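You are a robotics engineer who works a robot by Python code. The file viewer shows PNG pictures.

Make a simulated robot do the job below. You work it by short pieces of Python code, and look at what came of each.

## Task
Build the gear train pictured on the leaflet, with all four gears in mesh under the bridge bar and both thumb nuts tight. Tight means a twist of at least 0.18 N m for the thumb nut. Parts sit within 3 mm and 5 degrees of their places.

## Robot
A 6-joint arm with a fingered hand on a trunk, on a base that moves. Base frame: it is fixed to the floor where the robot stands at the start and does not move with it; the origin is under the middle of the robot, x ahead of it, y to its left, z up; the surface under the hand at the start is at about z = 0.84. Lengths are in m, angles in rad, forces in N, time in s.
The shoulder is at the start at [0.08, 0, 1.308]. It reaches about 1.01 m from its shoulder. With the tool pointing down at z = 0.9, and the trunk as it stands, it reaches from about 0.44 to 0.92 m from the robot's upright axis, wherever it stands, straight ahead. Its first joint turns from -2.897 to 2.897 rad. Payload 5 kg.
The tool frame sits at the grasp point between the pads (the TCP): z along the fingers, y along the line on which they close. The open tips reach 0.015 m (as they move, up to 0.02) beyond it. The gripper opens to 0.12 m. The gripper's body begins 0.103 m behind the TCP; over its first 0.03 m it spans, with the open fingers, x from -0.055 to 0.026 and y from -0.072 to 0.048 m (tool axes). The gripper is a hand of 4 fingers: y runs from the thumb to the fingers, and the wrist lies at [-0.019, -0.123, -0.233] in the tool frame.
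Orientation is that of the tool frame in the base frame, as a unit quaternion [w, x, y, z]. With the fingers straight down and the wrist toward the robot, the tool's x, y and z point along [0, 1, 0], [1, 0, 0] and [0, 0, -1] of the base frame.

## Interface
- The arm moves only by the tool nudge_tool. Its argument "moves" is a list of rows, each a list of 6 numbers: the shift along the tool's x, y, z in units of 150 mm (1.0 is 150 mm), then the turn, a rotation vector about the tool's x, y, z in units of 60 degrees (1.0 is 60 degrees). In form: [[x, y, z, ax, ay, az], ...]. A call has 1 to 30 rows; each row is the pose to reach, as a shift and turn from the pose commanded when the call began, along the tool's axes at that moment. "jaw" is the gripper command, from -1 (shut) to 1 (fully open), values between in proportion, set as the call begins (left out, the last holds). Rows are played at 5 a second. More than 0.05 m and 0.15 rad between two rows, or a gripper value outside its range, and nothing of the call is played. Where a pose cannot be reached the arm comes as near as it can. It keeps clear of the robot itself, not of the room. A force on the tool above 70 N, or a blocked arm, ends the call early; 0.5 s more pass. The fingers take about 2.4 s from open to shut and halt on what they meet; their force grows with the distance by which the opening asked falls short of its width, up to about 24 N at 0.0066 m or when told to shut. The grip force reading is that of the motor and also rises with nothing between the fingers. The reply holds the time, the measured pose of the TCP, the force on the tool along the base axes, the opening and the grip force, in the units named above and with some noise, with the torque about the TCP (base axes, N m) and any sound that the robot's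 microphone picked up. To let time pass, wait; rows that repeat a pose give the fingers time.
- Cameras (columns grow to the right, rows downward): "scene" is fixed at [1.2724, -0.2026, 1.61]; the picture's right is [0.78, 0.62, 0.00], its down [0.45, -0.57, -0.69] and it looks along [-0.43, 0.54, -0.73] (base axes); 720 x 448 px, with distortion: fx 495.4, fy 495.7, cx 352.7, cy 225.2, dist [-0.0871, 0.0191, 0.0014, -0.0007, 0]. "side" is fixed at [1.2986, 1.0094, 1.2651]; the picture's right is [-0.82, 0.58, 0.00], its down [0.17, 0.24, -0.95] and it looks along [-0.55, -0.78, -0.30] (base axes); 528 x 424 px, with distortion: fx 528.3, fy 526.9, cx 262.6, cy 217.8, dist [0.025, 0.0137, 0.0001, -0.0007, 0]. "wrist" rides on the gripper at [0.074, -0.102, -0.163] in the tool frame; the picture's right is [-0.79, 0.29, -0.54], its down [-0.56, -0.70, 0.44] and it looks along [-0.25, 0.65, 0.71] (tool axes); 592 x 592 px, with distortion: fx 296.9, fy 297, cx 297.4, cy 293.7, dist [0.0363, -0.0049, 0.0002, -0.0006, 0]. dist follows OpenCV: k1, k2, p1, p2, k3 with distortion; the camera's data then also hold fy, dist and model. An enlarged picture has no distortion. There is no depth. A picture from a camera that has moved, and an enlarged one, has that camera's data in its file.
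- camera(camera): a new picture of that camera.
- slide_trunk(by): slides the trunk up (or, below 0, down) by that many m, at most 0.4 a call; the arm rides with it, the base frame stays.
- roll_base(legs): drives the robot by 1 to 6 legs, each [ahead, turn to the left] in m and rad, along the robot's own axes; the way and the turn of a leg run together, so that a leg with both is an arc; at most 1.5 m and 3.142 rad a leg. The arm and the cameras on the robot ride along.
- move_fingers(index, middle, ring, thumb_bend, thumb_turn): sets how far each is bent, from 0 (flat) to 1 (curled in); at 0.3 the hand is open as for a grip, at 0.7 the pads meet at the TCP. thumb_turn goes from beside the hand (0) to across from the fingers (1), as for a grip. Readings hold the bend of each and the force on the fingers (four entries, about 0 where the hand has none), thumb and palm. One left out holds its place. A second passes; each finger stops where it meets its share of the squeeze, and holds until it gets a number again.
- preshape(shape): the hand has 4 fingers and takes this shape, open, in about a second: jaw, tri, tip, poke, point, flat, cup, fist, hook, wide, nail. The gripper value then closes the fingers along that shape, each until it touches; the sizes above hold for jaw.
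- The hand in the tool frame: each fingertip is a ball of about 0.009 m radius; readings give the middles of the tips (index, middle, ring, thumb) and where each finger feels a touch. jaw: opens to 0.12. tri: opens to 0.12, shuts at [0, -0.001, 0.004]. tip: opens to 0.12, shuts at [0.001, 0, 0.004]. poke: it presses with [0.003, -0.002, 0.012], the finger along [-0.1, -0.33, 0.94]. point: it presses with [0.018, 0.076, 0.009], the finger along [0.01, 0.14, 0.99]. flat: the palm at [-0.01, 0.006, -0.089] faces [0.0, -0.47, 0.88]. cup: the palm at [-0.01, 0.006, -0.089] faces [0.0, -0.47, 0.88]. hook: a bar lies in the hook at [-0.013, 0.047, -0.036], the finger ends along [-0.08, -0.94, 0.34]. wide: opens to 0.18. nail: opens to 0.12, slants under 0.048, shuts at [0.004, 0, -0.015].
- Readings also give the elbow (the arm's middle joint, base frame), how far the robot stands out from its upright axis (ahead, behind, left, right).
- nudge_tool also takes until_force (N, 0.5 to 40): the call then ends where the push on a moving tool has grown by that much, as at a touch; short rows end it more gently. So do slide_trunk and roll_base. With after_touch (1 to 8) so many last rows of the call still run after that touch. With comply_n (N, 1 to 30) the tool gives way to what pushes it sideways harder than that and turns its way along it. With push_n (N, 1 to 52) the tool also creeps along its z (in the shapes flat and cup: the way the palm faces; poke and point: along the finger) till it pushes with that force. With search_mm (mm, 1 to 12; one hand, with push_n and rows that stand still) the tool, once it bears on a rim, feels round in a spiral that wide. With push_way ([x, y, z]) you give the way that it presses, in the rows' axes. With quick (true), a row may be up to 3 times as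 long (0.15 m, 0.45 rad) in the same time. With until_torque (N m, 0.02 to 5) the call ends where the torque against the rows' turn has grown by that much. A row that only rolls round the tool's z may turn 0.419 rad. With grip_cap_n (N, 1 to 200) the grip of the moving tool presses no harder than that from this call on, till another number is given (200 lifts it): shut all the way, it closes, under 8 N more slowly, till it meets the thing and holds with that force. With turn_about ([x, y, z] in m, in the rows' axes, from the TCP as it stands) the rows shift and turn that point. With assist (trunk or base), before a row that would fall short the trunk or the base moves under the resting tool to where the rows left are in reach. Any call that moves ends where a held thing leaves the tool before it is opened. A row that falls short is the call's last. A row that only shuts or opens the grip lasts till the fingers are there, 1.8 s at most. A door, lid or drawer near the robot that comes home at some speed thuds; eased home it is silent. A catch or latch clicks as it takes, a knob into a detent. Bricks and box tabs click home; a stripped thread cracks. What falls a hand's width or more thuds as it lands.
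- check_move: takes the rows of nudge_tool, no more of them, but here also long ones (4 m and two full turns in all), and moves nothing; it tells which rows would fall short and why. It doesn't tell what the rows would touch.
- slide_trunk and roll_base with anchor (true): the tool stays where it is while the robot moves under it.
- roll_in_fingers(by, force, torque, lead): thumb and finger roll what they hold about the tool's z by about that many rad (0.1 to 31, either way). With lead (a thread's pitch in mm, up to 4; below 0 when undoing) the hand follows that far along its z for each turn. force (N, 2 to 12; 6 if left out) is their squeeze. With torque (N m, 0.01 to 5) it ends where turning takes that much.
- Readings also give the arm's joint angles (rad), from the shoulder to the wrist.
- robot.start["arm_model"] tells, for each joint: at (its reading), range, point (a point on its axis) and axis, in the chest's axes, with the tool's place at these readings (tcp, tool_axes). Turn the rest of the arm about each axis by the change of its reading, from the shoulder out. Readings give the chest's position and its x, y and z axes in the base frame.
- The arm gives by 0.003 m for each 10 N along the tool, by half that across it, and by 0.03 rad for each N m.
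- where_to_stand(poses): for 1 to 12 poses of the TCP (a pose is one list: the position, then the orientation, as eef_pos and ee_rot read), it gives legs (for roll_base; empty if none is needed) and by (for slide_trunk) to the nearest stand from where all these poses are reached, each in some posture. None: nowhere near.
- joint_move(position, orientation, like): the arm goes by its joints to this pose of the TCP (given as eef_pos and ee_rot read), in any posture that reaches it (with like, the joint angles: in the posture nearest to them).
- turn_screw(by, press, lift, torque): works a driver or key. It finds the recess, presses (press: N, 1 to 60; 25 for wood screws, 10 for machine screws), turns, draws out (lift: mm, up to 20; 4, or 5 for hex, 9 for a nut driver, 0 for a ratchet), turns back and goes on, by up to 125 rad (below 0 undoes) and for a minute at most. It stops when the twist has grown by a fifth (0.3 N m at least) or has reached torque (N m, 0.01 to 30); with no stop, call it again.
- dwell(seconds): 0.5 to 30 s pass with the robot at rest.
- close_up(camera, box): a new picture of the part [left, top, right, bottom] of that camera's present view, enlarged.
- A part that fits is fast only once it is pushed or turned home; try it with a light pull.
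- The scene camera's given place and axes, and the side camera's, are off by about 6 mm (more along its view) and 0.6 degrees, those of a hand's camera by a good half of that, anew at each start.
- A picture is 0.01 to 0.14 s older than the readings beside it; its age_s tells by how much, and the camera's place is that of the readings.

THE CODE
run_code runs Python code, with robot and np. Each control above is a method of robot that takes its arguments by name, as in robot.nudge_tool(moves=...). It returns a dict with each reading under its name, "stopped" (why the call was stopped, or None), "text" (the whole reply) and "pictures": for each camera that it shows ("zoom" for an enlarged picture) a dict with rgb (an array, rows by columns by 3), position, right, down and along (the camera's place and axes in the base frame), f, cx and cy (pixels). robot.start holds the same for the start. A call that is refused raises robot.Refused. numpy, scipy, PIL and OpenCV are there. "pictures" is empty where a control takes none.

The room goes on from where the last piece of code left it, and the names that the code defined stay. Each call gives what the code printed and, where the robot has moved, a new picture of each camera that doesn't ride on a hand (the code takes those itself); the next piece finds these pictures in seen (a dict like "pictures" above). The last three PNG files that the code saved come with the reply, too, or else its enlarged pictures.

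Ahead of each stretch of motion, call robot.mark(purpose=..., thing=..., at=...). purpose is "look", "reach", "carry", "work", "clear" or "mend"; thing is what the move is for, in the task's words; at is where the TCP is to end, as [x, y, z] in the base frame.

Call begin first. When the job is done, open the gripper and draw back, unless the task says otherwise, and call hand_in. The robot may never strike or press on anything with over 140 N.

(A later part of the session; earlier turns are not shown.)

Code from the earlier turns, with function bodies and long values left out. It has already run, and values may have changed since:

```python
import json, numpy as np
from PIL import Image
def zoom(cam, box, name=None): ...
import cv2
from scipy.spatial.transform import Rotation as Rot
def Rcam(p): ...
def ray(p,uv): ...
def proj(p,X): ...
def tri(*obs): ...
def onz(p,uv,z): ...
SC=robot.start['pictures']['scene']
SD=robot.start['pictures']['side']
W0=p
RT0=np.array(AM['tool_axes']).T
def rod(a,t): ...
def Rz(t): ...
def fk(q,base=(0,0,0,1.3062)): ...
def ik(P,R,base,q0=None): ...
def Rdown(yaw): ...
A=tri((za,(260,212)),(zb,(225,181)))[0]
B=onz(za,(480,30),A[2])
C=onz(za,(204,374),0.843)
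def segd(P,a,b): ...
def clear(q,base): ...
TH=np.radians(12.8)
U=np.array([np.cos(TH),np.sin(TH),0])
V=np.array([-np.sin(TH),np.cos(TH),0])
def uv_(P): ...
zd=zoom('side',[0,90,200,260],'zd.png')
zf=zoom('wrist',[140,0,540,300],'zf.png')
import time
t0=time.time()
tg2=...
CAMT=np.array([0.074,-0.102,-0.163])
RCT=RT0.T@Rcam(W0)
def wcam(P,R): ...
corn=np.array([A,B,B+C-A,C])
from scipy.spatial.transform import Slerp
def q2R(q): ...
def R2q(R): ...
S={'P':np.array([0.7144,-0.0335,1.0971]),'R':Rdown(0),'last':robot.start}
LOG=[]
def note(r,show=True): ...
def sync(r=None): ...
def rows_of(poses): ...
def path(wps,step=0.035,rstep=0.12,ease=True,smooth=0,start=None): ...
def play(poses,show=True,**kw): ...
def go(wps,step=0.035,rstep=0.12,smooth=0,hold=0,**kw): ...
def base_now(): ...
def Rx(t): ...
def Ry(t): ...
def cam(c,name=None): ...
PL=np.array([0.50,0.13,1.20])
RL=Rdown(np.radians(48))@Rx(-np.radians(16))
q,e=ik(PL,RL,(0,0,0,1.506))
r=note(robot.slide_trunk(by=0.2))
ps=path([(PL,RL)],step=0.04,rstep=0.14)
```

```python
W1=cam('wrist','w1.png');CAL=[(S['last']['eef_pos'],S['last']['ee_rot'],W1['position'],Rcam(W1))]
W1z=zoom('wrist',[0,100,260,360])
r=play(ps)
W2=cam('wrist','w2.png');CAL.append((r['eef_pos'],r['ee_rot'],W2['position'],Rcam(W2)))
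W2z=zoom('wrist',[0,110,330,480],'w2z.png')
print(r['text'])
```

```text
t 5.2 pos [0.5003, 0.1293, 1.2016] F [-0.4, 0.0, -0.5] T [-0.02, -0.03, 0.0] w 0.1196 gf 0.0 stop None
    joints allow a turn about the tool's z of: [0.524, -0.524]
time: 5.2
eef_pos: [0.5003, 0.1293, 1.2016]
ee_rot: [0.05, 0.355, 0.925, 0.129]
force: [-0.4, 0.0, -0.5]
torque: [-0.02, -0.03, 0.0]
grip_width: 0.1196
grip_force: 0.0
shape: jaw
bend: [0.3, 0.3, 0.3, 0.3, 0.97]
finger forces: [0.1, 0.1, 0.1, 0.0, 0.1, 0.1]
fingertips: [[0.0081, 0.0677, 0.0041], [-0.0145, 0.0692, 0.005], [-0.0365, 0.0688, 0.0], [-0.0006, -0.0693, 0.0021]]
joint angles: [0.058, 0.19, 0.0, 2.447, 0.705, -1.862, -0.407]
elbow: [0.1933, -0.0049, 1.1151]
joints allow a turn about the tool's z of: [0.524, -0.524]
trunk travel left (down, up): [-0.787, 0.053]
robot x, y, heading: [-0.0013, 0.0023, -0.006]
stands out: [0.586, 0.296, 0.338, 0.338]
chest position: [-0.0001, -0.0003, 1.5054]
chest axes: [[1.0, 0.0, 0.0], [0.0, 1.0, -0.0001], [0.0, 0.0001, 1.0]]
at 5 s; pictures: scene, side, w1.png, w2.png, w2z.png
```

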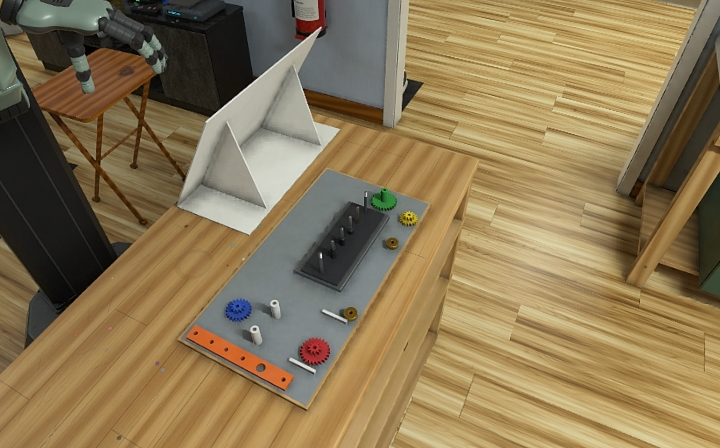

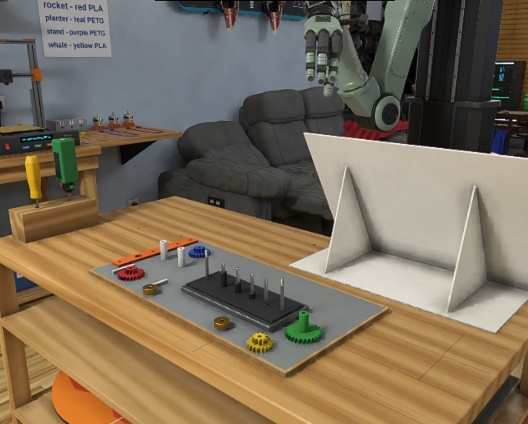

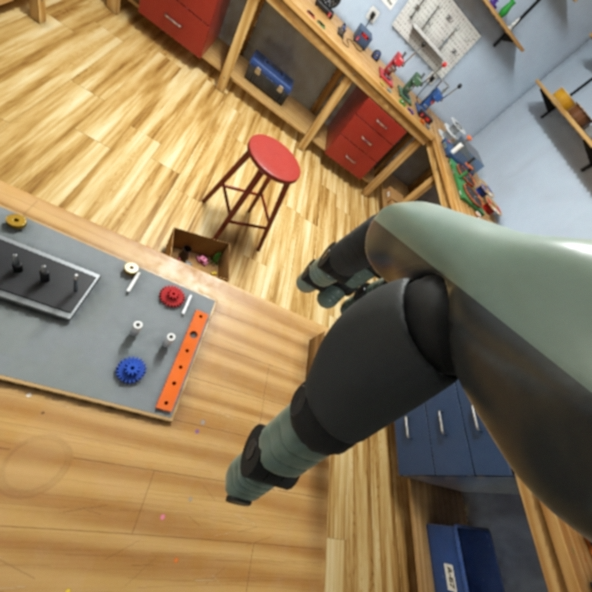

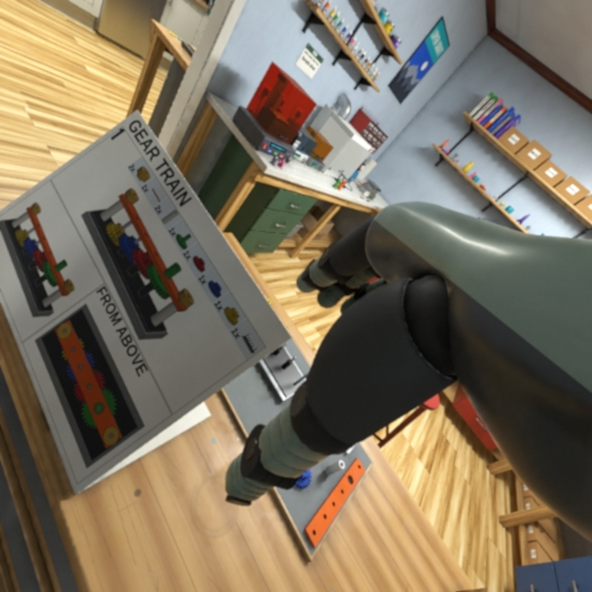

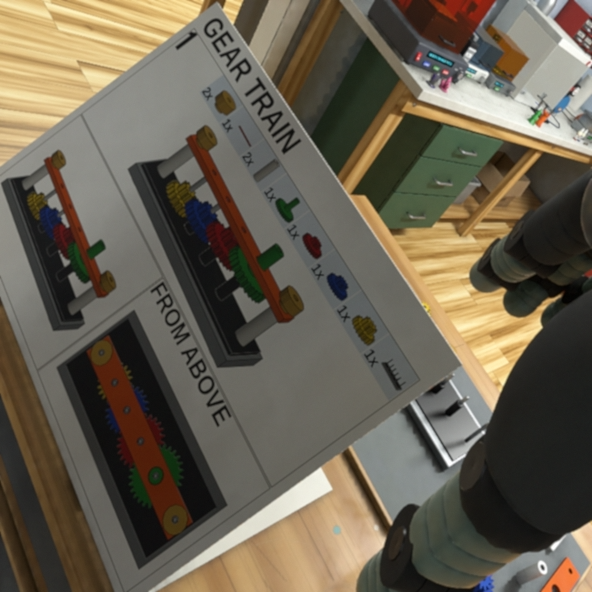

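```python
def warp(p,O,ex,ey,w,h):
    gx,gy=np.meshgrid(np.arange(w),np.arange(h))
    X=O+gx.reshape(-1,1)*ex+gy.reshape(-1,1)*ey
    uv=proj(p,X).astype(np.float32).reshape(h,w,2)
    return cv2.remap(p['rgb'],uv[...,0],uv[...,1],cv2.INTER_CUBIC)
ex=(A-B)/1200;ey=(C-A)/np.linalg.norm(C-A)*np.linalg.norm(ex)
img=np.zeros((930,1200,3),np.uint8)
for x0 in (0,100,200):
  for y0 in (110,210,310,400):
    z=zoom('wrist',[x0,y0,x0+110,y0+110]);w=warp(z,B,ex,ey,1200,930)
    m=cv2.erode((warp({**z,'rgb':np.full_like(z['rgb'],255)},B,ex,ey,1200,930)[...,0]>250).astype(np.uint8),np.ones((5,5)))>0
    img[m]=w[m]
Image.fromarray(np.clip(img*1.6,0,255).astype(np.uint8)).save('leaf.png')
Image.fromarray(W1z['rgb']).save('w1z.png')
for uv in [(174,228),(228,242),(227,282),(163,252)]:
    print([uv_(onz(W1,uv,z)) for z in (0.15,0.25,0.35)])
for uv in [(203,202),(215,238),(258,250),(250,212)]: print(uv_(onz(W1,uv,0)))
```

```text
[array([ 1.7216, -0.0362]), array([ 1.6366, -0.0407]), array([ 1.5517, -0.0453])]
[array([ 1.8033, -0.3174]), array([ 1.7121, -0.3005]), array([ 1.621 , -0.2836])]
[array([ 1.5418, -0.3799]), array([ 1.4705, -0.3582]), array([ 1.3993, -0.3365])]
[array([ 1.5523, -0.0412]), array([ 1.4803, -0.0454]), array([ 1.4083, -0.0495])]
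[ 2.1568 -0.1115]
[ 1.9212 -0.26  ]
[ 1.9976 -0.5483]
[ 2.2978 -0.4213]
at 5 s; pictures: leaf.png, w1z.png
```

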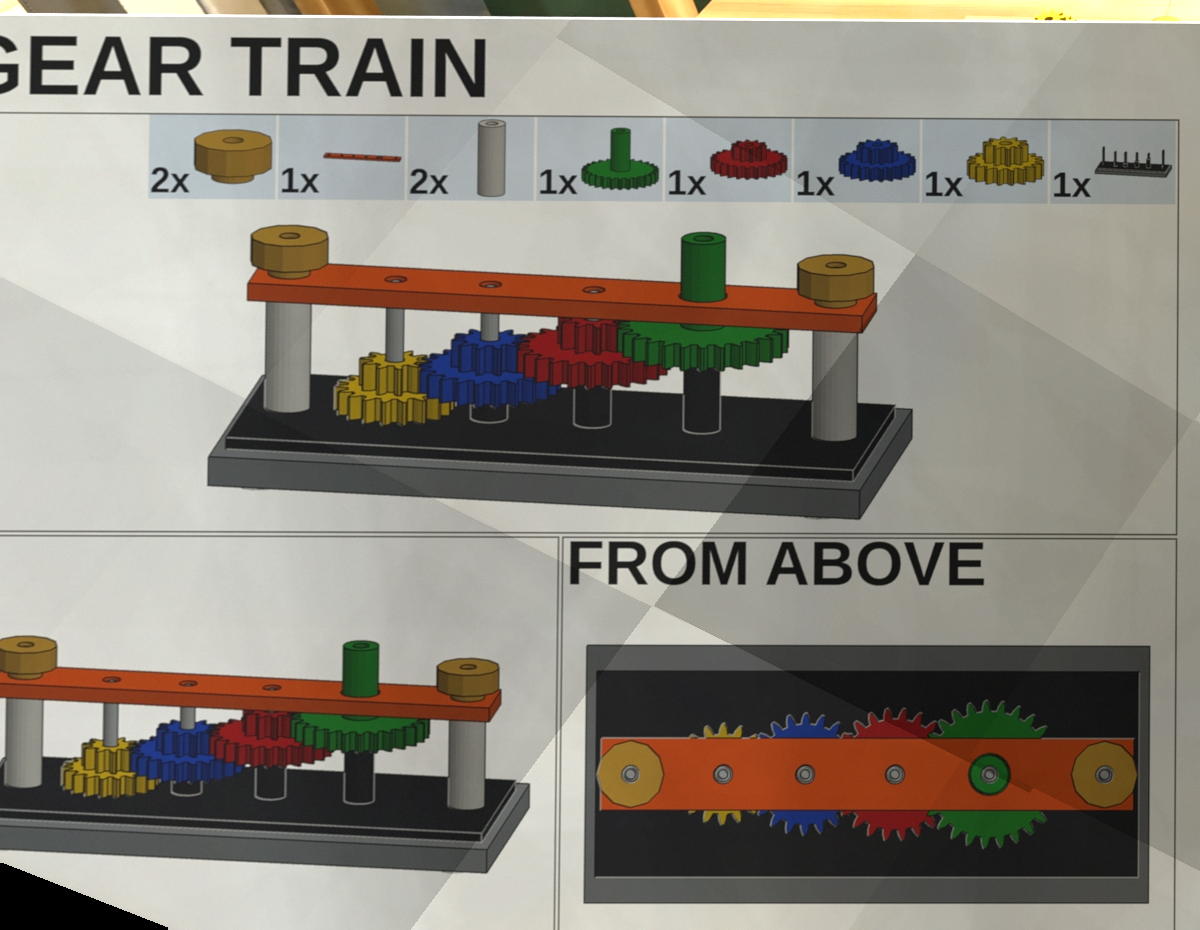

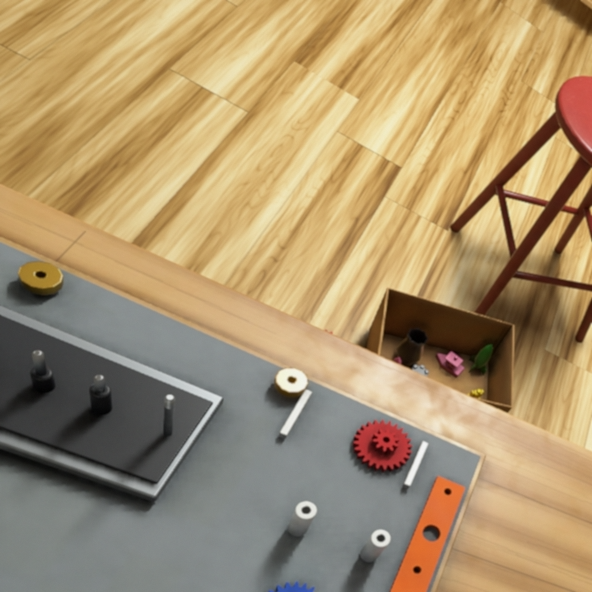

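```python
zh=zoom('scene',[10,20,230,250],'zh.png');print(zh['f'],zh['cx'],zh['cy'])
zi=zoom('wrist',[0,0,330,330],'zi.png')
zj=zoom('wrist',[0,300,292,592],'zj.png')
for uv in [(144,222),(97,201),(136,165),(187,180)]: print(uv_(onz(SC,uv,0)))
for z in (0.6,0.66,0.72):
    print(z,[uv_(onz(SC,uv,z)) for uv in [(167,65),(83,122),(30,93),(112,46)]])
```

```text
918.9 731.4 402.7
[-0.3395  0.4995]
[-0.6488  0.5063]
[-0.666   0.7959]
[-0.3456  0.8174]
0.6 [array([-0.3255,  0.8786]), array([-0.3307,  0.4235]), array([-0.6981,  0.4794]), array([-0.6822,  0.9143])]
0.66 [array([-0.2351,  0.7979]), array([-0.24  ,  0.3698]), array([-0.5856,  0.4224]), array([-0.5706,  0.8315])]
0.72 [array([-0.1447,  0.7172]), array([-0.1493,  0.3162]), array([-0.473 ,  0.3655]), array([-0.4591,  0.7487])]
at 5 s; pictures: zh.png, zi.png, zj.png
```

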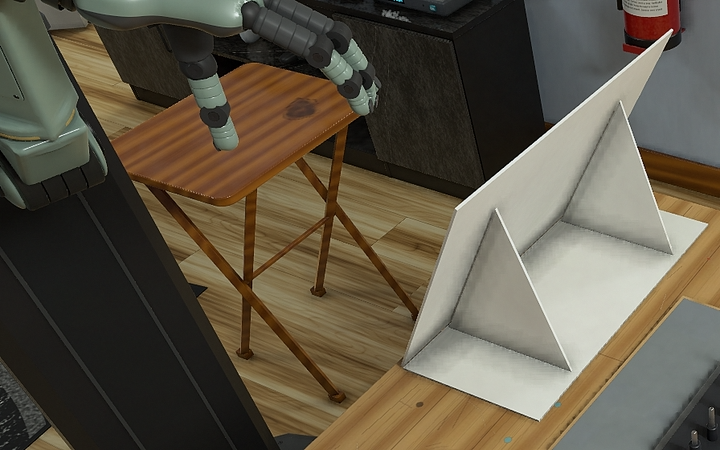

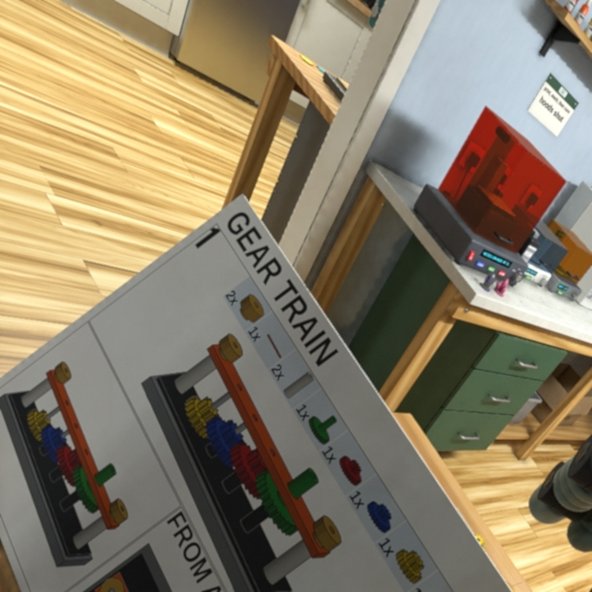

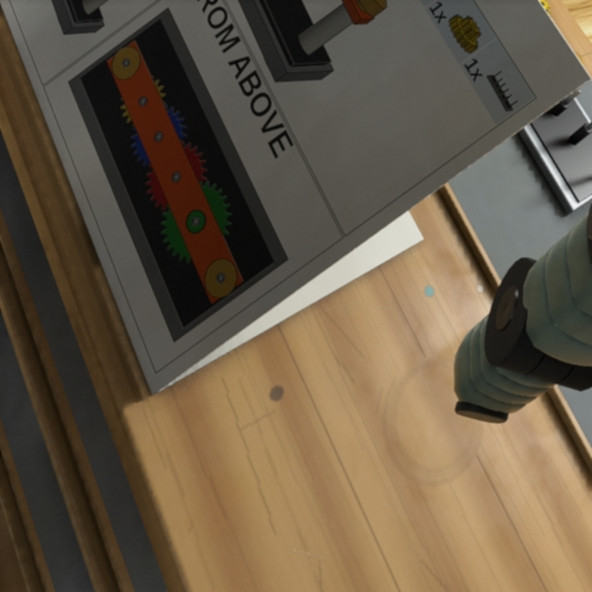

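```python
q=np.array(S['last']['joint angles'])
for h in (0.4,0.8,1.36):
    q,e=ik(S['P'],S['R'],(0,0,h,1.506),q);print(h,q,round(e,4),fk(q,(0,0,h,1.506))[2][3])
zk=zoom('side',[420,320,528,424],'zk.png')
zl=zoom('scene',[400,60,720,448],'zl.png')
zm=zoom('side',[0,240,240,424],'zm.png')
for uv in [(0,240),(171,197)]: print(uv_(onz(SD,uv,0.84)))
for uv in [(528,352),(460,424)]: print(uv_(onz(SD,uv,0.84)))
for uv in [(479,158),(340,448),(0,373),(165,212),(322,115)]: print(uv_(onz(SC,uv,0.84)))
print(uv_(onz(zj,(124,410),0.84)),uv_(onz(zj,(186,590),0.84)))
```

```text
0.4 [ 0.5548  0.2014  0.      2.4171  0.7779 -1.879  -0.4544] 0.0 [0.1915 0.0127 1.115 ]
0.8 [ 1.0218  0.2419  0.      2.3517  0.8221 -1.8862 -0.4983] 0.0 [0.1874 0.0276 1.1202]
1.36 [ 1.6121  0.318   0.      2.2233  0.832  -1.8628 -0.5503] 0.0 [0.1755 0.0373 1.1315]
[ 1.0235 -0.5552]
[ 0.507  -0.5658]
[0.7122 0.5259]
[0.936  0.5159]
[1.0592 0.5228]
[ 1.0631 -0.2493]
[ 0.4803 -0.4049]
[0.4832 0.0334]
[0.6205 0.5164]
[0.4642 0.0569] [ 0.4621 -0.0397]
at 5 s; pictures: zk.png, zl.png, zm.png
```

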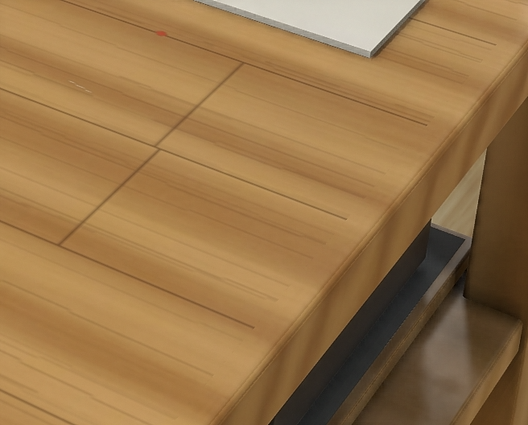

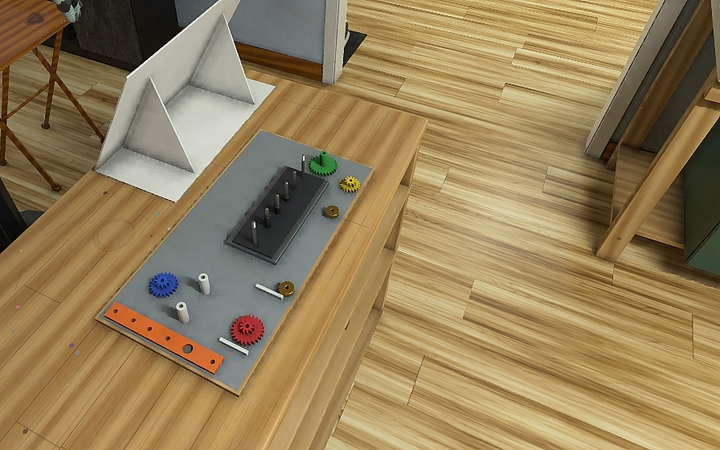

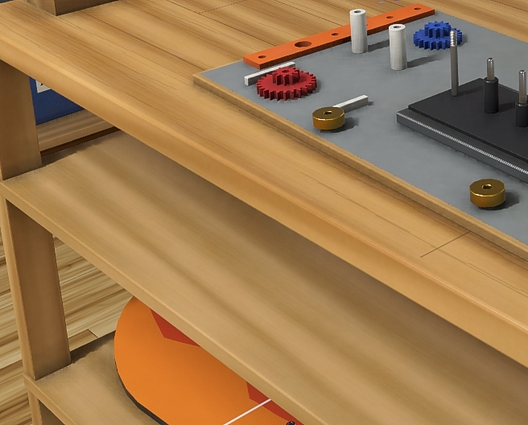

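```python
NOM={'postA':(0.8621,0.2168,0.9224),'s1':(0.8537,0.2605,0.9108),'s2':(0.847,0.2967,0.9111),'s3':(0.8405,0.331,0.9114),'s4':(0.8344,0.3619,0.9113),'postB':(0.827,0.3969,0.9239),
'green':(0.8325,0.4574,0.889),'yellow':(0.9059,0.446,0.8685),'nut2':(0.921,0.3645,0.863),'blue':(0.7946,0.0625,0.8661),'red':(0.9587,0.0874,0.8666),'nut1':(0.961,0.1815,0.8625),'sp1':(0.8555,0.0993,0.8894),'sp2':(0.8671,0.0412,0.8892),
'h1':(0.7734,-0.0197,0.8551),'h2':(0.8086,-0.0129,0.855),'h3':(0.8396,-0.0068,0.855),'h4':(0.8737,-0.0002,0.8549),'h5':(0.9099,0.0069,0.8549),'h6':(0.9535,0.0151,0.8549)}
NOM={k:np.array(v) for k,v in NOM.items()}
SIZE={'scene':(720,448),'side':(528,424),'wrist':(592,592)}
def zat(c,X,k=6,name=None,p=None):
    p=p or ({'scene':SC,'side':SD}[c] if c!='wrist' else cam('wrist'))
    u,v=proj(p,X)[0];W,H=SIZE[c];w,h=W/k/2,H/k/2
    u=np.clip(u,w,W-w);v=np.clip(v,h,H-h)
    return zoom(c,[float(u-w),float(v-h),float(u+w),float(v+h)],name)
Z0={c:{n:zat(c,X-[0,0,0.01]) for n,X in NOM.items()} for c in ('scene','side')}
robot.mark(purpose='reach',thing='free side of the table, by the gears',at=[0.50,0.13,1.20])
r=note(robot.roll_base(legs=[[0,1.40]],anchor=True));print(r['text']);sync()
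W3=cam('wrist','w3.png');CAL.append((r['eef_pos'],r['ee_rot'],W3['position'],Rcam(W3)))
```

```text
t 17.2 pos [0.4999, 0.1362, 1.2019] F [1.3, 0.1, -0.5] T [-0.01, 0.01, -0.02] w 0.1196 gf 0.1 stop None
time: 17.2
eef_pos: [0.4999, 0.1362, 1.2019]
ee_rot: [0.05, 0.345, 0.928, 0.13]
force: [1.3, 0.1, -0.5]
torque: [-0.01, 0.01, -0.02]
grip_width: 0.1196
grip_force: 0.1
shape: jaw
bend: [0.3, 0.3, 0.3, 0.3, 0.97]
finger forces: [0.1, 0.0, 0.1, 0.0, 0.1, 0.0]
fingertips: [[0.0081, 0.0677, 0.0041], [-0.0145, 0.0692, 0.005], [-0.0365, 0.0688, 0.0], [-0.0006, -0.0693, 0.0021]]
joint angles: [1.653, 0.33, 0.0, 2.213, 0.834, -1.866, -0.555]
elbow: [0.1773, 0.0417, 1.1322]
trunk travel left (down, up): [-0.785, 0.055]
robot x, y, heading: [-0.0035, -0.0024, 1.42]
stands out: [0.296, 0.296, 0.338, 0.552]
chest position: [-0.0, -0.0007, 1.5054]
chest axes: [[0.1554, 0.9879, 0.0001], [-0.9879, 0.1554, 0.0002], [0.0002, -0.0001, 1.0]]
at 17 s; pictures: scene, side, w3.png
```

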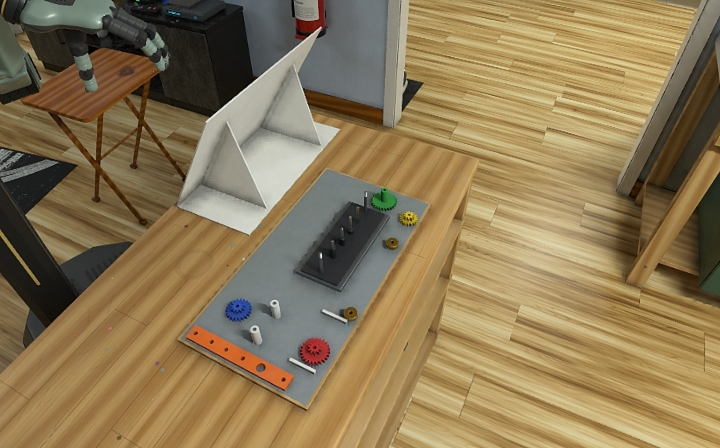

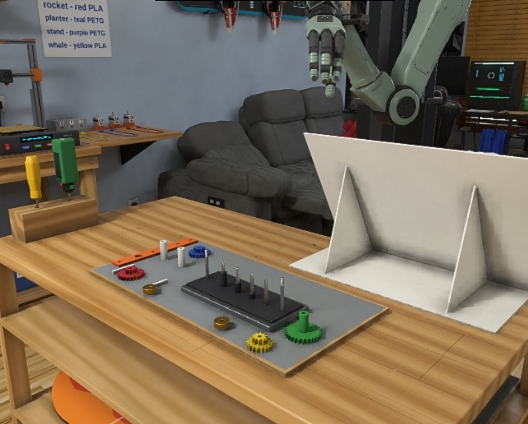

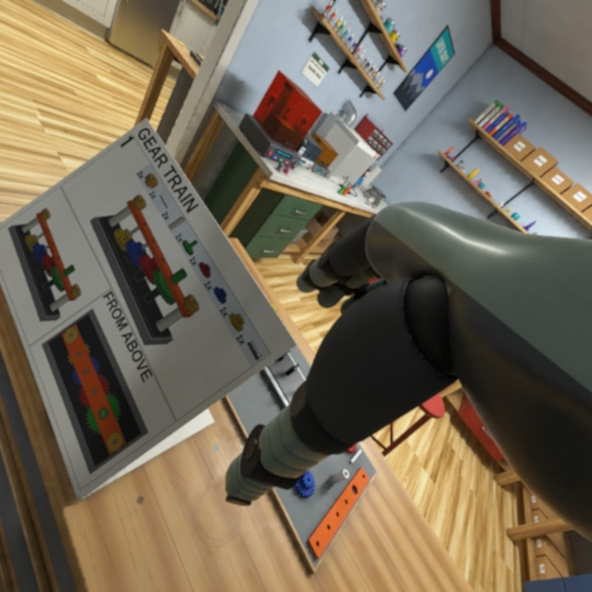

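```python
def buv():
    b=base_now();return np.r_[uv_(np.array([b[0],b[1],0])),np.degrees(b[2]-TH)]
b=buv();th=np.radians(b[2]);rho=(0.072-b[0])/(1-np.sin(th));a=np.pi/2-th
legs=[[float(rho*a),float(a)],[float(0.53-b[1]-rho*np.cos(th)),0]];print(legs)
robot.mark(purpose='reach',thing='free side of the table, by the gears',at=(0.545*U+0.74*V+[0,0,1.2]).tolist())
r=note(robot.roll_base(legs=legs));sync();print(buv(),r['stands out'],r['robot x, y, heading'])
W4=cam('wrist','w4.png');CAL.append((r['eef_pos'],r['ee_rot'],W4['position'],Rcam(W4)))
```

```text
[[0.3849330855170631, 0.3794269872563256], [0.15491940076596622, 0]]
t 21.6 pos [0.37, 0.858, 1.2017] F [0.1, -0.6, -0.1] T [0.01, 0.0, -0.01] w 0.1196 gf 0.1 stop None
[ 0.0768  0.5442 89.5505] [0.296, 0.296, 0.338, 0.552] [-0.0446, 0.5516, 1.79]
at 22 s; pictures: scene, side, w4.png
```

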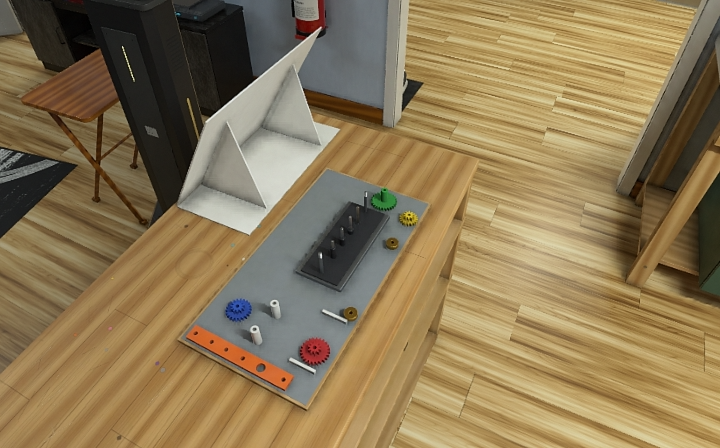

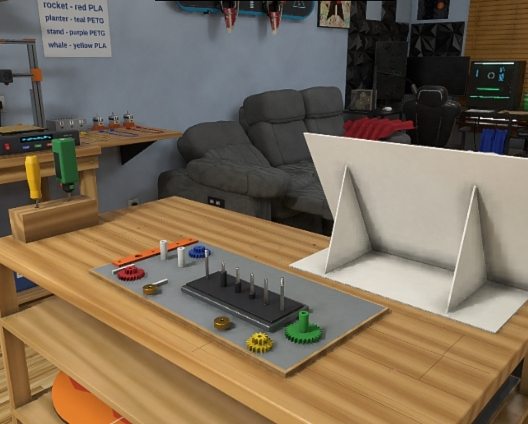

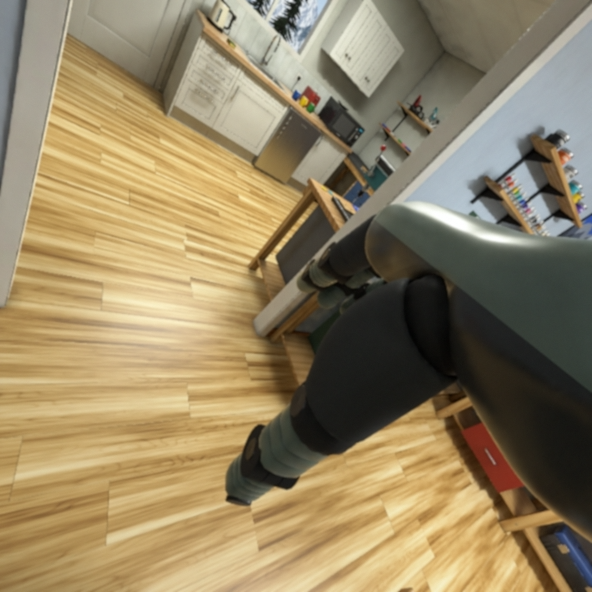

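```python
print([uv_(onz(W4,uv,0)) for uv in [(0,591),(200,591),(405,590),(0,400),(262,335)]])
b=buv();a=np.radians(b[2]);rho=0.415
legs=[[float(rho*a),float(-a)],[float(1.045-b[0]-rho),0]];print(legs)
robot.mark(purpose='reach',thing='free side of the table, by the gears',at=(1.255*U+0.49*V+[0,0,1.2]).tolist())
r=note(robot.roll_base(legs=legs));sync();print(buv(),r['stands out'],r['robot x, y, heading'])
W5=cam('wrist','w5.png');CAL.append((r['eef_pos'],r['ee_rot'],W5['position'],Rcam(W5)))
```

```text
[array([0.5132, 0.7783]), array([1.0244, 0.59  ]), array([2.036 , 0.2409]), array([0.4189, 1.2868]), array([1.6018, 1.6609])]
[[0.6486243771731347, -1.5629503064412884], [0.553222213345582, 0]]
t 30.1 pos [1.1271, 0.7401, 1.2027] F [0.3, 0.0, 0.3] T [-0.02, 0.0, 0.0] w 0.1196 gf 0.2 stop None
    cut short: leg 1
[ 1.0651  0.949  -1.7541] [0.296, 0.296, 0.338, 0.552] [0.8317, 1.1667, 0.194]
at 30 s; pictures: scene, side, w5.png
```

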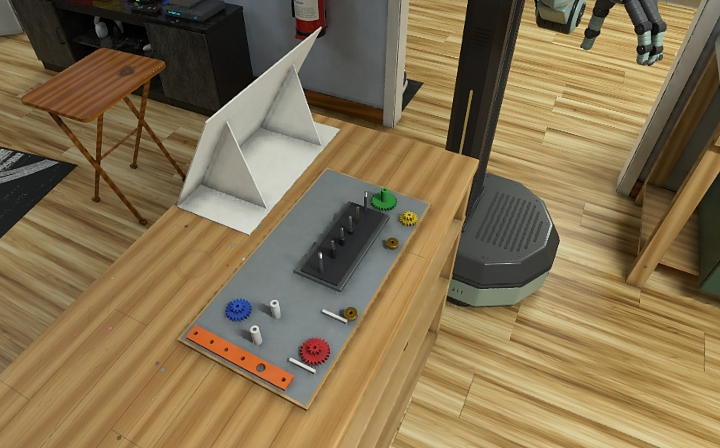

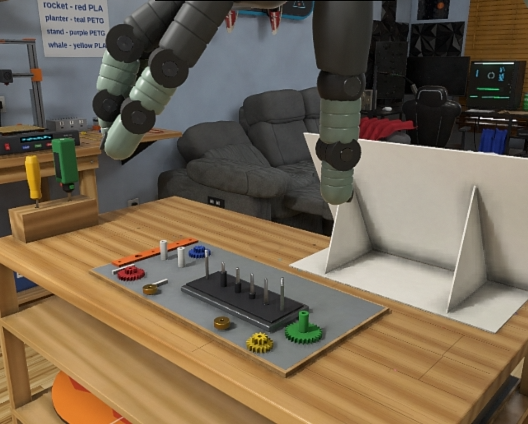

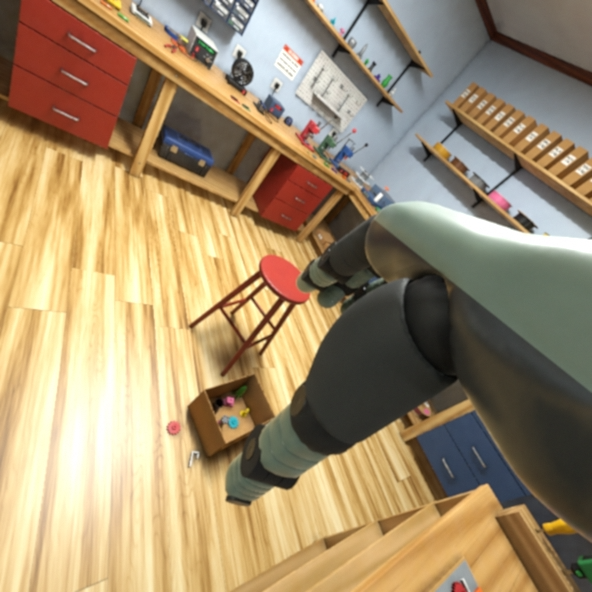

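```python
print(r['text'])
zn=zoom('wrist',[130,350,290,510],'zn.png')
for uv in [(174,428),(194,459),(168,424),(189,466)]: print(uv_(onz(W5,uv,0.01)))
for uv in [(189,407),(209,458),(205,391),(255,375)]: print([uv_(onz(W5,uv,z)) for z in (0,0.15)])
for uv in [(235,590),(380,520),(488,484)]: print([uv_(onz(W5,uv,z)) for z in (0,0.2,0.84)])
for uv in [(560,238),(543,287),(500,308),(450,302)]: print(uv_(onz(SC,uv,0.1))-buv()[:2])
```

```text
time: 30.1
eef_pos: [1.1271, 0.7401, 1.2027]
ee_rot: [0.116, 0.816, 0.561, 0.077]
force: [0.3, 0.0, 0.3]
torque: [-0.02, 0.0, 0.0]
grip_width: 0.1196
grip_force: 0.2
shape: jaw
bend: [0.3, 0.3, 0.3, 0.3, 0.97]
finger forces: [0.0, 0.1, 0.0, 0.0, 0.0, 0.1]
fingertips: [[0.0081, 0.0677, 0.0041], [-0.0145, 0.0692, 0.005], [-0.0365, 0.0688, 0.0], [-0.0006, -0.0693, 0.0021]]
joint angles: [1.655, 0.328, 0.0, 2.213, 0.834, -1.864, -0.557]
elbow: [0.9232, 1.0108, 1.1337]
trunk travel left (down, up): [-0.785, 0.055]
robot x, y, heading: [0.8317, 1.1667, 0.194]
stands out: [0.296, 0.296, 0.338, 0.552]
chest position: [0.8284, 1.1614, 1.5064]
chest axes: [[0.9815, 0.1916, -0.0007], [-0.1916, 0.9815, 0.0001], [0.0007, 0.0, 1.0]]
cut short: leg 1
[1.614  0.0482]
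[ 1.4782 -0.0215]
[1.634  0.0714]
[1.457  0.0025]
[array([ 1.7007, -0.0326]), array([1.6426, 0.0405])]
[array([ 1.471 , -0.0923]), array([ 1.4388, -0.0125])]
[array([ 1.7721, -0.1232]), array([ 1.706 , -0.0399])]
[array([ 1.8492, -0.4485]), array([ 1.7743, -0.3285])]
[array([ 1.0377, -0.1186]), array([ 1.0599, -0.0083]), array([1.1309, 0.3449])]
[array([ 0.9824, -1.0203]), array([ 1.0129, -0.7743]), array([1.1105, 0.0126])]
[array([ 0.809 , -2.5514]), array([ 0.8655, -2.0752]), array([ 1.0466, -0.5515])]
[0.3154 0.1735]
[ 0.2993 -0.1131]
[ 0.173  -0.2782]
[-0.002 -0.332]
at 30 s; pictures: zn.png
```

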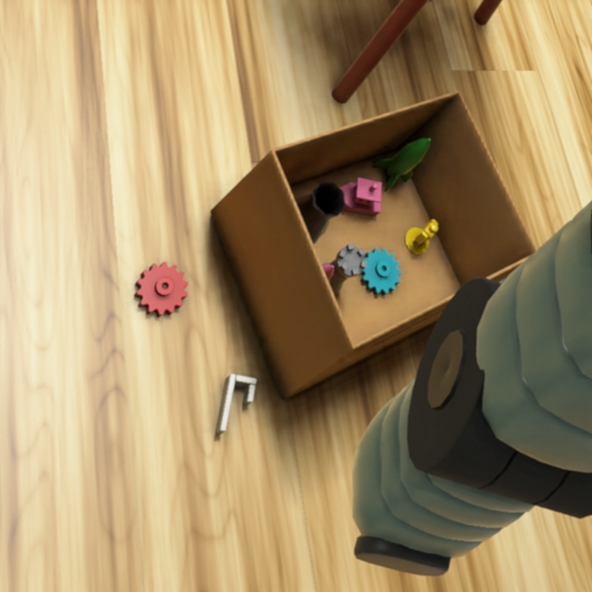

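```python
def W(u,v,z=0): return u*U+v*V+np.array([0,0,z])
def RY(psi): return Rdown(TH+np.radians(psi))
keys=[('yellow',(0.982,0.234),(0.86,0.97),190),('green',(0.913,0.261),(0.88,0.98),190),('nut2',(0.979,0.151),(0.85,0.97),190),('postB',(0.894,0.2035),(0.89,0.98),180),('postA',(0.889,0.02),(0.89,0.98),190),('blue',(0.789,-0.115),(0.85,0.96),215),('red',(0.954,-0.128),(0.85,0.96),215),('sp2',(0.855,-0.152),(0.88,0.98),200),('bar',(0.842,-0.19),(0.84,0.96),270),('barp',(0.891,0.11),(0.89,0.97),180)]
for bu,bv,hd in [(1.43,0.42,-90),(1.42,0.42,-115),(1.42,0.42,-135)]:
  b=W(bu,bv)
  for h in (1.32,1.37,1.42):
    base=(b[0],b[1],TH+np.radians(hd),h);out=[]
    for n,(u,v),zs,psi in keys:
        s=[]
        for z in zs:
            q,e=ik(W(u,v,z),RY(psi),base,[0.8,0.5,0,1.5,0,-1.5,0]);s.append('%.2f,%.2f'%(q[3],q[5]) if e<1e-3 else 'X%d'%(e*1000))
        out.append(n+':'+'|'.join(s))
    print(bu,bv,hd,h,' '.join(out))
```

```text
1.43 0.42 -90 1.32 yellow:2.22,-1.59|2.38,-1.95 green:2.07,-1.61|2.19,-1.90 nut2:2.12,-1.56|2.29,-1.93 postB:2.00,-1.63|2.10,-1.88 postA:1.74,-1.56|1.83,-1.77 blue:0.92,-1.08|1.12,-1.35 red:1.54,-1.37|1.68,-1.63 sp2:1.16,-1.29|1.29,-1.51 bar:X13|0.51,-1.32 barp:1.88,-1.62|1.97,-1.82
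1.43 0.42 -90 1.37 yellow:2.12,-1.43|2.32,-1.79 green:1.98,-1.47|2.14,-1.76 nut2:2.03,-1.41|2.23,-1.78 postB:1.92,-1.49|2.05,-1.74 postA:1.66,-1.43|1.79,-1.66 blue:0.76,-0.93|1.05,-1.24 red:1.44,-1.24|1.63,-1.52 sp2:1.05,-1.17|1.24,-1.40 bar:X25|0.21,-1.12 barp:1.80,-1.49|1.92,-1.70
1.43 0.42 -90 1.42 yellow:2.01,-1.28|2.24,-1.62 green:1.88,-1.32|2.07,-1.61 nut2:1.91,-1.26|2.16,-1.62 postB:1.82,-1.35|1.98,-1.60 postA:1.56,-1.30|1.72,-1.53 blue:0.48,-0.72|0.94,-1.11 red:1.32,-1.10|1.55,-1.39 sp2:0.91,-1.03|1.16,-1.29 bar:X40|X9 barp:1.70,-1.36|1.85,-1.57
1.42 0.42 -115 1.32 yellow:2.32,-1.60|2.49,-2.00 green:2.19,-1.64|2.32,-1.96 nut2:2.22,-1.58|2.40,-1.98 postB:2.12,-1.68|2.23,-1.94 postA:1.85,-1.61|1.95,-1.83 blue:1.12,-1.18|1.29,-1.44 red:1.63,-1.41|1.78,-1.68 sp2:1.30,-1.37|1.42,-1.58 bar:0.52,-1.16|0.86,-1.46 barp:1.99,-1.68|2.09,-1.89
1.42 0.42 -115 1.37 yellow:2.22,-1.43|2.43,-1.81 green:2.10,-1.49|2.27,-1.80 nut2:2.12,-1.43|2.34,-1.81 postB:2.04,-1.53|2.17,-1.79 postA:1.77,-1.49|1.90,-1.71 blue:1.00,-1.04|1.23,-1.33 red:1.54,-1.28|1.72,-1.56 sp2:1.20,-1.25|1.37,-1.48 bar:X6|0.77,-1.35 barp:1.91,-1.54|2.03,-1.76
1.42 0.42 -115 1.42 yellow:2.11,-1.28|2.34,-1.63 green:2.00,-1.34|2.19,-1.64 nut2:2.00,-1.28|2.26,-1.65 postB:1.94,-1.38|2.10,-1.65 postA:1.67,-1.35|1.83,-1.59 blue:0.82,-0.88|1.14,-1.20 red:1.42,-1.15|1.65,-1.44 sp2:1.07,-1.11|1.30,-1.37 bar:X20|0.61,-1.22 barp:1.81,-1.41|1.96,-1.62
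1.42 0.42 -135 1.32 yellow:2.37,-1.60|X1 green:2.25,-1.65|2.38,-1.99 nut2:2.25,-1.60|2.43,-2.00 postB:2.17,-1.70|2.27,-1.97 postA:1.87,-1.64|1.97,-1.86 blue:1.17,-1.20|1.33,-1.46 red:1.64,-1.42|1.78,-1.69 sp2:1.31,-1.39|1.44,-1.60 bar:0.63,-1.19|0.93,-1.47 barp:2.03,-1.70|2.12,-1.91
1.42 0.42 -135 1.37 yellow:2.26,-1.43|2.47,-1.82 green:2.16,-1.49|2.32,-1.82 nut2:2.15,-1.44|2.37,-1.83 postB:2.08,-1.55|2.22,-1.82 postA:1.79,-1.51|1.92,-1.74 blue:1.05,-1.07|1.27,-1.35 red:1.55,-1.29|1.73,-1.57 sp2:1.22,-1.27|1.39,-1.50 bar:X1|0.84,-1.37 barp:1.94,-1.57|2.07,-1.78
1.42 0.42 -135 1.42 yellow:2.14,-1.28|2.39,-1.64 green:2.05,-1.34|2.25,-1.65 nut2:2.03,-1.30|2.29,-1.66 postB:1.98,-1.40|2.15,-1.67 postA:1.70,-1.38|1.86,-1.61 blue:0.88,-0.91|1.19,-1.23 red:1.43,-1.16|1.66,-1.45 sp2:1.09,-1.14|1.31,-1.39 bar:X15|0.71,-1.25 barp:1.85,-1.43|2.00,-1.65
at 30 s; pictures: none, as the robot has not moved
```

```python
b=buv();a=np.radians(90+b[2]);rho=0.39
legs=[[float(rho*a),float(-a)]]
robot.mark(purpose='reach',thing='free side of the table, by the gears',at=W(0.97,0.35,1.2).tolist())
r=note(robot.roll_base(legs=legs));sync();print(buv(),r['stands out'],r['robot x, y, heading'])
W6=cam('wrist','w6.png');CAL.append((r['eef_pos'],r['ee_rot'],W6['position'],Rcam(W6)))
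```

```text
t 35.2 pos [0.8709, 0.5562, 1.201] F [-0.4, -0.3, -0.3] T [-0.02, 0.0, -0.02] w 0.1196 gf 0.0 stop None
    cut short: leg 1
[  1.441    0.5648 -89.4683] [0.296, 0.296, 0.338, 0.552] [1.2824, 0.8727, -1.339]
at 35 s; pictures: scene, side, w6.png
```

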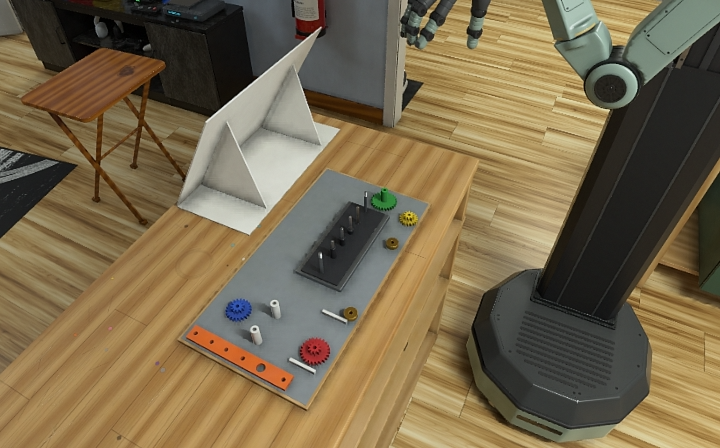

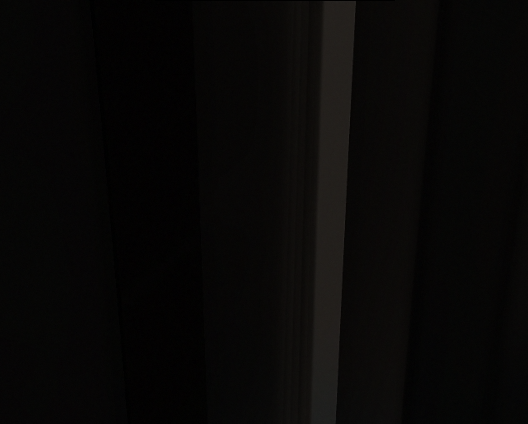

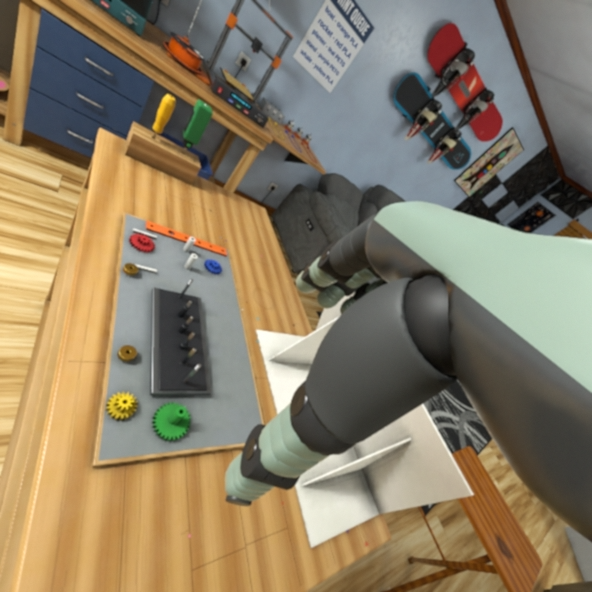

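```python
Z6={n:zat('wrist',X-[0,0,0.005],p=W6) for n,X in NOM.items()}
zo=zoom('scene',[440,230,720,448],'zo.png')
b=base_now();Rb=Rz(b[2])
def inb(P): return Rb.T@(P-np.array([b[0],b[1],0]))
for uv in [(531,298),(613,328),(628,300),(545,268)]: print([inb(onz(SC,uv,z))[:2] for z in (0.15,0.2,0.25)])
for uv in [(470,327),(482,373),(522,410),(575,430),(620,421),(650,390),(652,345),(487,288),(520,270)]: print([inb(onz(SC,uv,z))[:2] for z in (0.15,0.2,0.25)])
print(inb(SD['position']))
for uv in [(437,335),(388,448)]: print([uv_(onz(SC,uv,z)) for z in (0,0.1,0.2,0.3)])
```

```text
[array([-0.16 , -0.111]), array([-0.1188, -0.1159]), array([-0.0777, -0.1209])]
[array([-0.1544,  0.181 ]), array([-0.1134,  0.1661]), array([-0.0725,  0.1512])]
[array([-0.3023,  0.221 ]), array([-0.2563,  0.2047]), array([-0.2102,  0.1884])]
[array([-0.3223, -0.0899]), array([-0.2755, -0.0955]), array([-0.2288, -0.1012])]
[array([ 0.0507, -0.2789]), array([ 0.0846, -0.2781]), array([ 0.1185, -0.2773])]
[array([ 0.2003, -0.1948]), array([ 0.2291, -0.1968]), array([ 0.2579, -0.1989])]
[array([ 0.2691, -0.0486]), array([ 0.2956, -0.0557]), array([ 0.3221, -0.0627])]
[array([0.2654, 0.1129]), array([0.292 , 0.1003]), array([0.3186, 0.0877])]
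[array([0.1811, 0.2374]), array([0.2105, 0.2205]), array([0.24  , 0.2037])]
[array([0.036, 0.318]), array([0.0705, 0.2984]), array([0.1049, 0.2787])]
[array([-0.1406,  0.3146]), array([-0.1001,  0.2951]), array([-0.0596,  0.2756])]
[array([-0.1359, -0.2688]), array([-0.0956, -0.2683]), array([-0.0552, -0.2678])]
[array([-0.2716, -0.1758]), array([-0.2266, -0.1786]), array([-0.1816, -0.1813])]
[-0.1314  0.0501  1.2651]
[array([1.0575, 0.5268]), array([1.0661, 0.4643]), array([1.0747, 0.4018]), array([1.0833, 0.3393])]
[array([1.0558, 0.0679]), array([1.0645, 0.0339]), array([ 1.0732, -0.0001]), array([ 1.0819, -0.0341])]
at 35 s; pictures: zo.png
```

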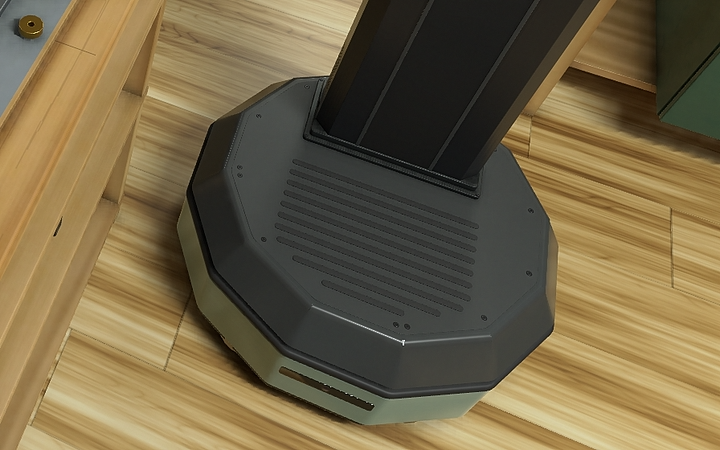

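```python
q=np.array(S['last']['joint angles']);ok=True
for bu,bv,hd in [(1.441,0.467,-89.5),(1.432,0.425,-115),(1.405,0.39,-140)]:
    b=W(bu,bv);q,e=ik(S['P'],S['R'],(b[0],b[1],TH+np.radians(hd),1.506),q);print(q,round(e,4));ok&=e<1e-3
if ok:
    robot.mark(purpose='reach',thing='free side of the table, by the gears',at=S['P'].tolist())
    r=note(robot.roll_base(legs=[[0.095,0],[0.088,-np.radians(50.5)]],anchor=True));sync();print(buv(),r['stands out'],r['joint angles'])
    W7=cam('wrist','w7.png');CAL.append((r['eef_pos'],r['ee_rot'],W7['position'],Rcam(W7)))
```

```text
[ 1.8961  0.3604  0.      2.1537  0.9957 -1.9589 -0.6688] 0.0
[ 1.5792  0.2925  0.      2.2454  1.0966 -2.0071 -0.6847] 0.0061
[ 1.2652  0.1686  0.      2.3808  1.1916 -2.0071 -0.7027] 0.0209
at 35 s; pictures: none, as the robot has not moved
```

```python
robot.mark(purpose='reach',thing='free side of the table, by the gears',at=W(0.942,0.615,1.2).tolist())
r=note(robot.roll_base(legs=[[0.095,0],[0.088,float(-np.radians(50.5))]]));sync();print(buv(),r['stands out'],r['joint angles'])
W7=cam('wrist','w7.png');CAL.append((r['eef_pos'],r['ee_rot'],W7['position'],Rcam(W7)))
for e,qq,cp,cR in CAL:
    R=q2R(qq);print(R.T@(cp-np.array(e)),np.degrees(Rot.from_matrix((R@RCT).T@cR).as_rotvec()))
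```

```text
t 38.9 pos [0.7785, 0.802, 1.2013] F [-0.2, -0.2, -0.7] T [0.01, 0.0, 0.01] w 0.1196 gf 0.0 stop None
[   1.4066    0.3937 -138.8666] [0.296, 0.296, 0.338, 0.551] [1.655, 0.326, 0.0, 2.213, 0.834, -1.864, -0.557]
[ 0.074  -0.1014 -0.1636] [ 0.0495  0.1209 -0.1014]
[ 0.0742 -0.1005 -0.1625] [ 0.0573  0.0705 -0.1497]
[ 0.0766 -0.1038 -0.1631] [-0.0293  0.1461  0.0491]
[ 0.0745 -0.102  -0.1637] [ 0.1101 -0.0427  0.0165]
[ 0.0752 -0.1036 -0.1626] [-0.0185 -0.099  -0.051 ]
[ 0.0738 -0.1042 -0.1631] [0.0553 0.0501 0.0051]
[ 0.0749 -0.1028 -0.1622] [0.1906 0.0882 0.132 ]
at 39 s; pictures: scene, side, w7.png
```

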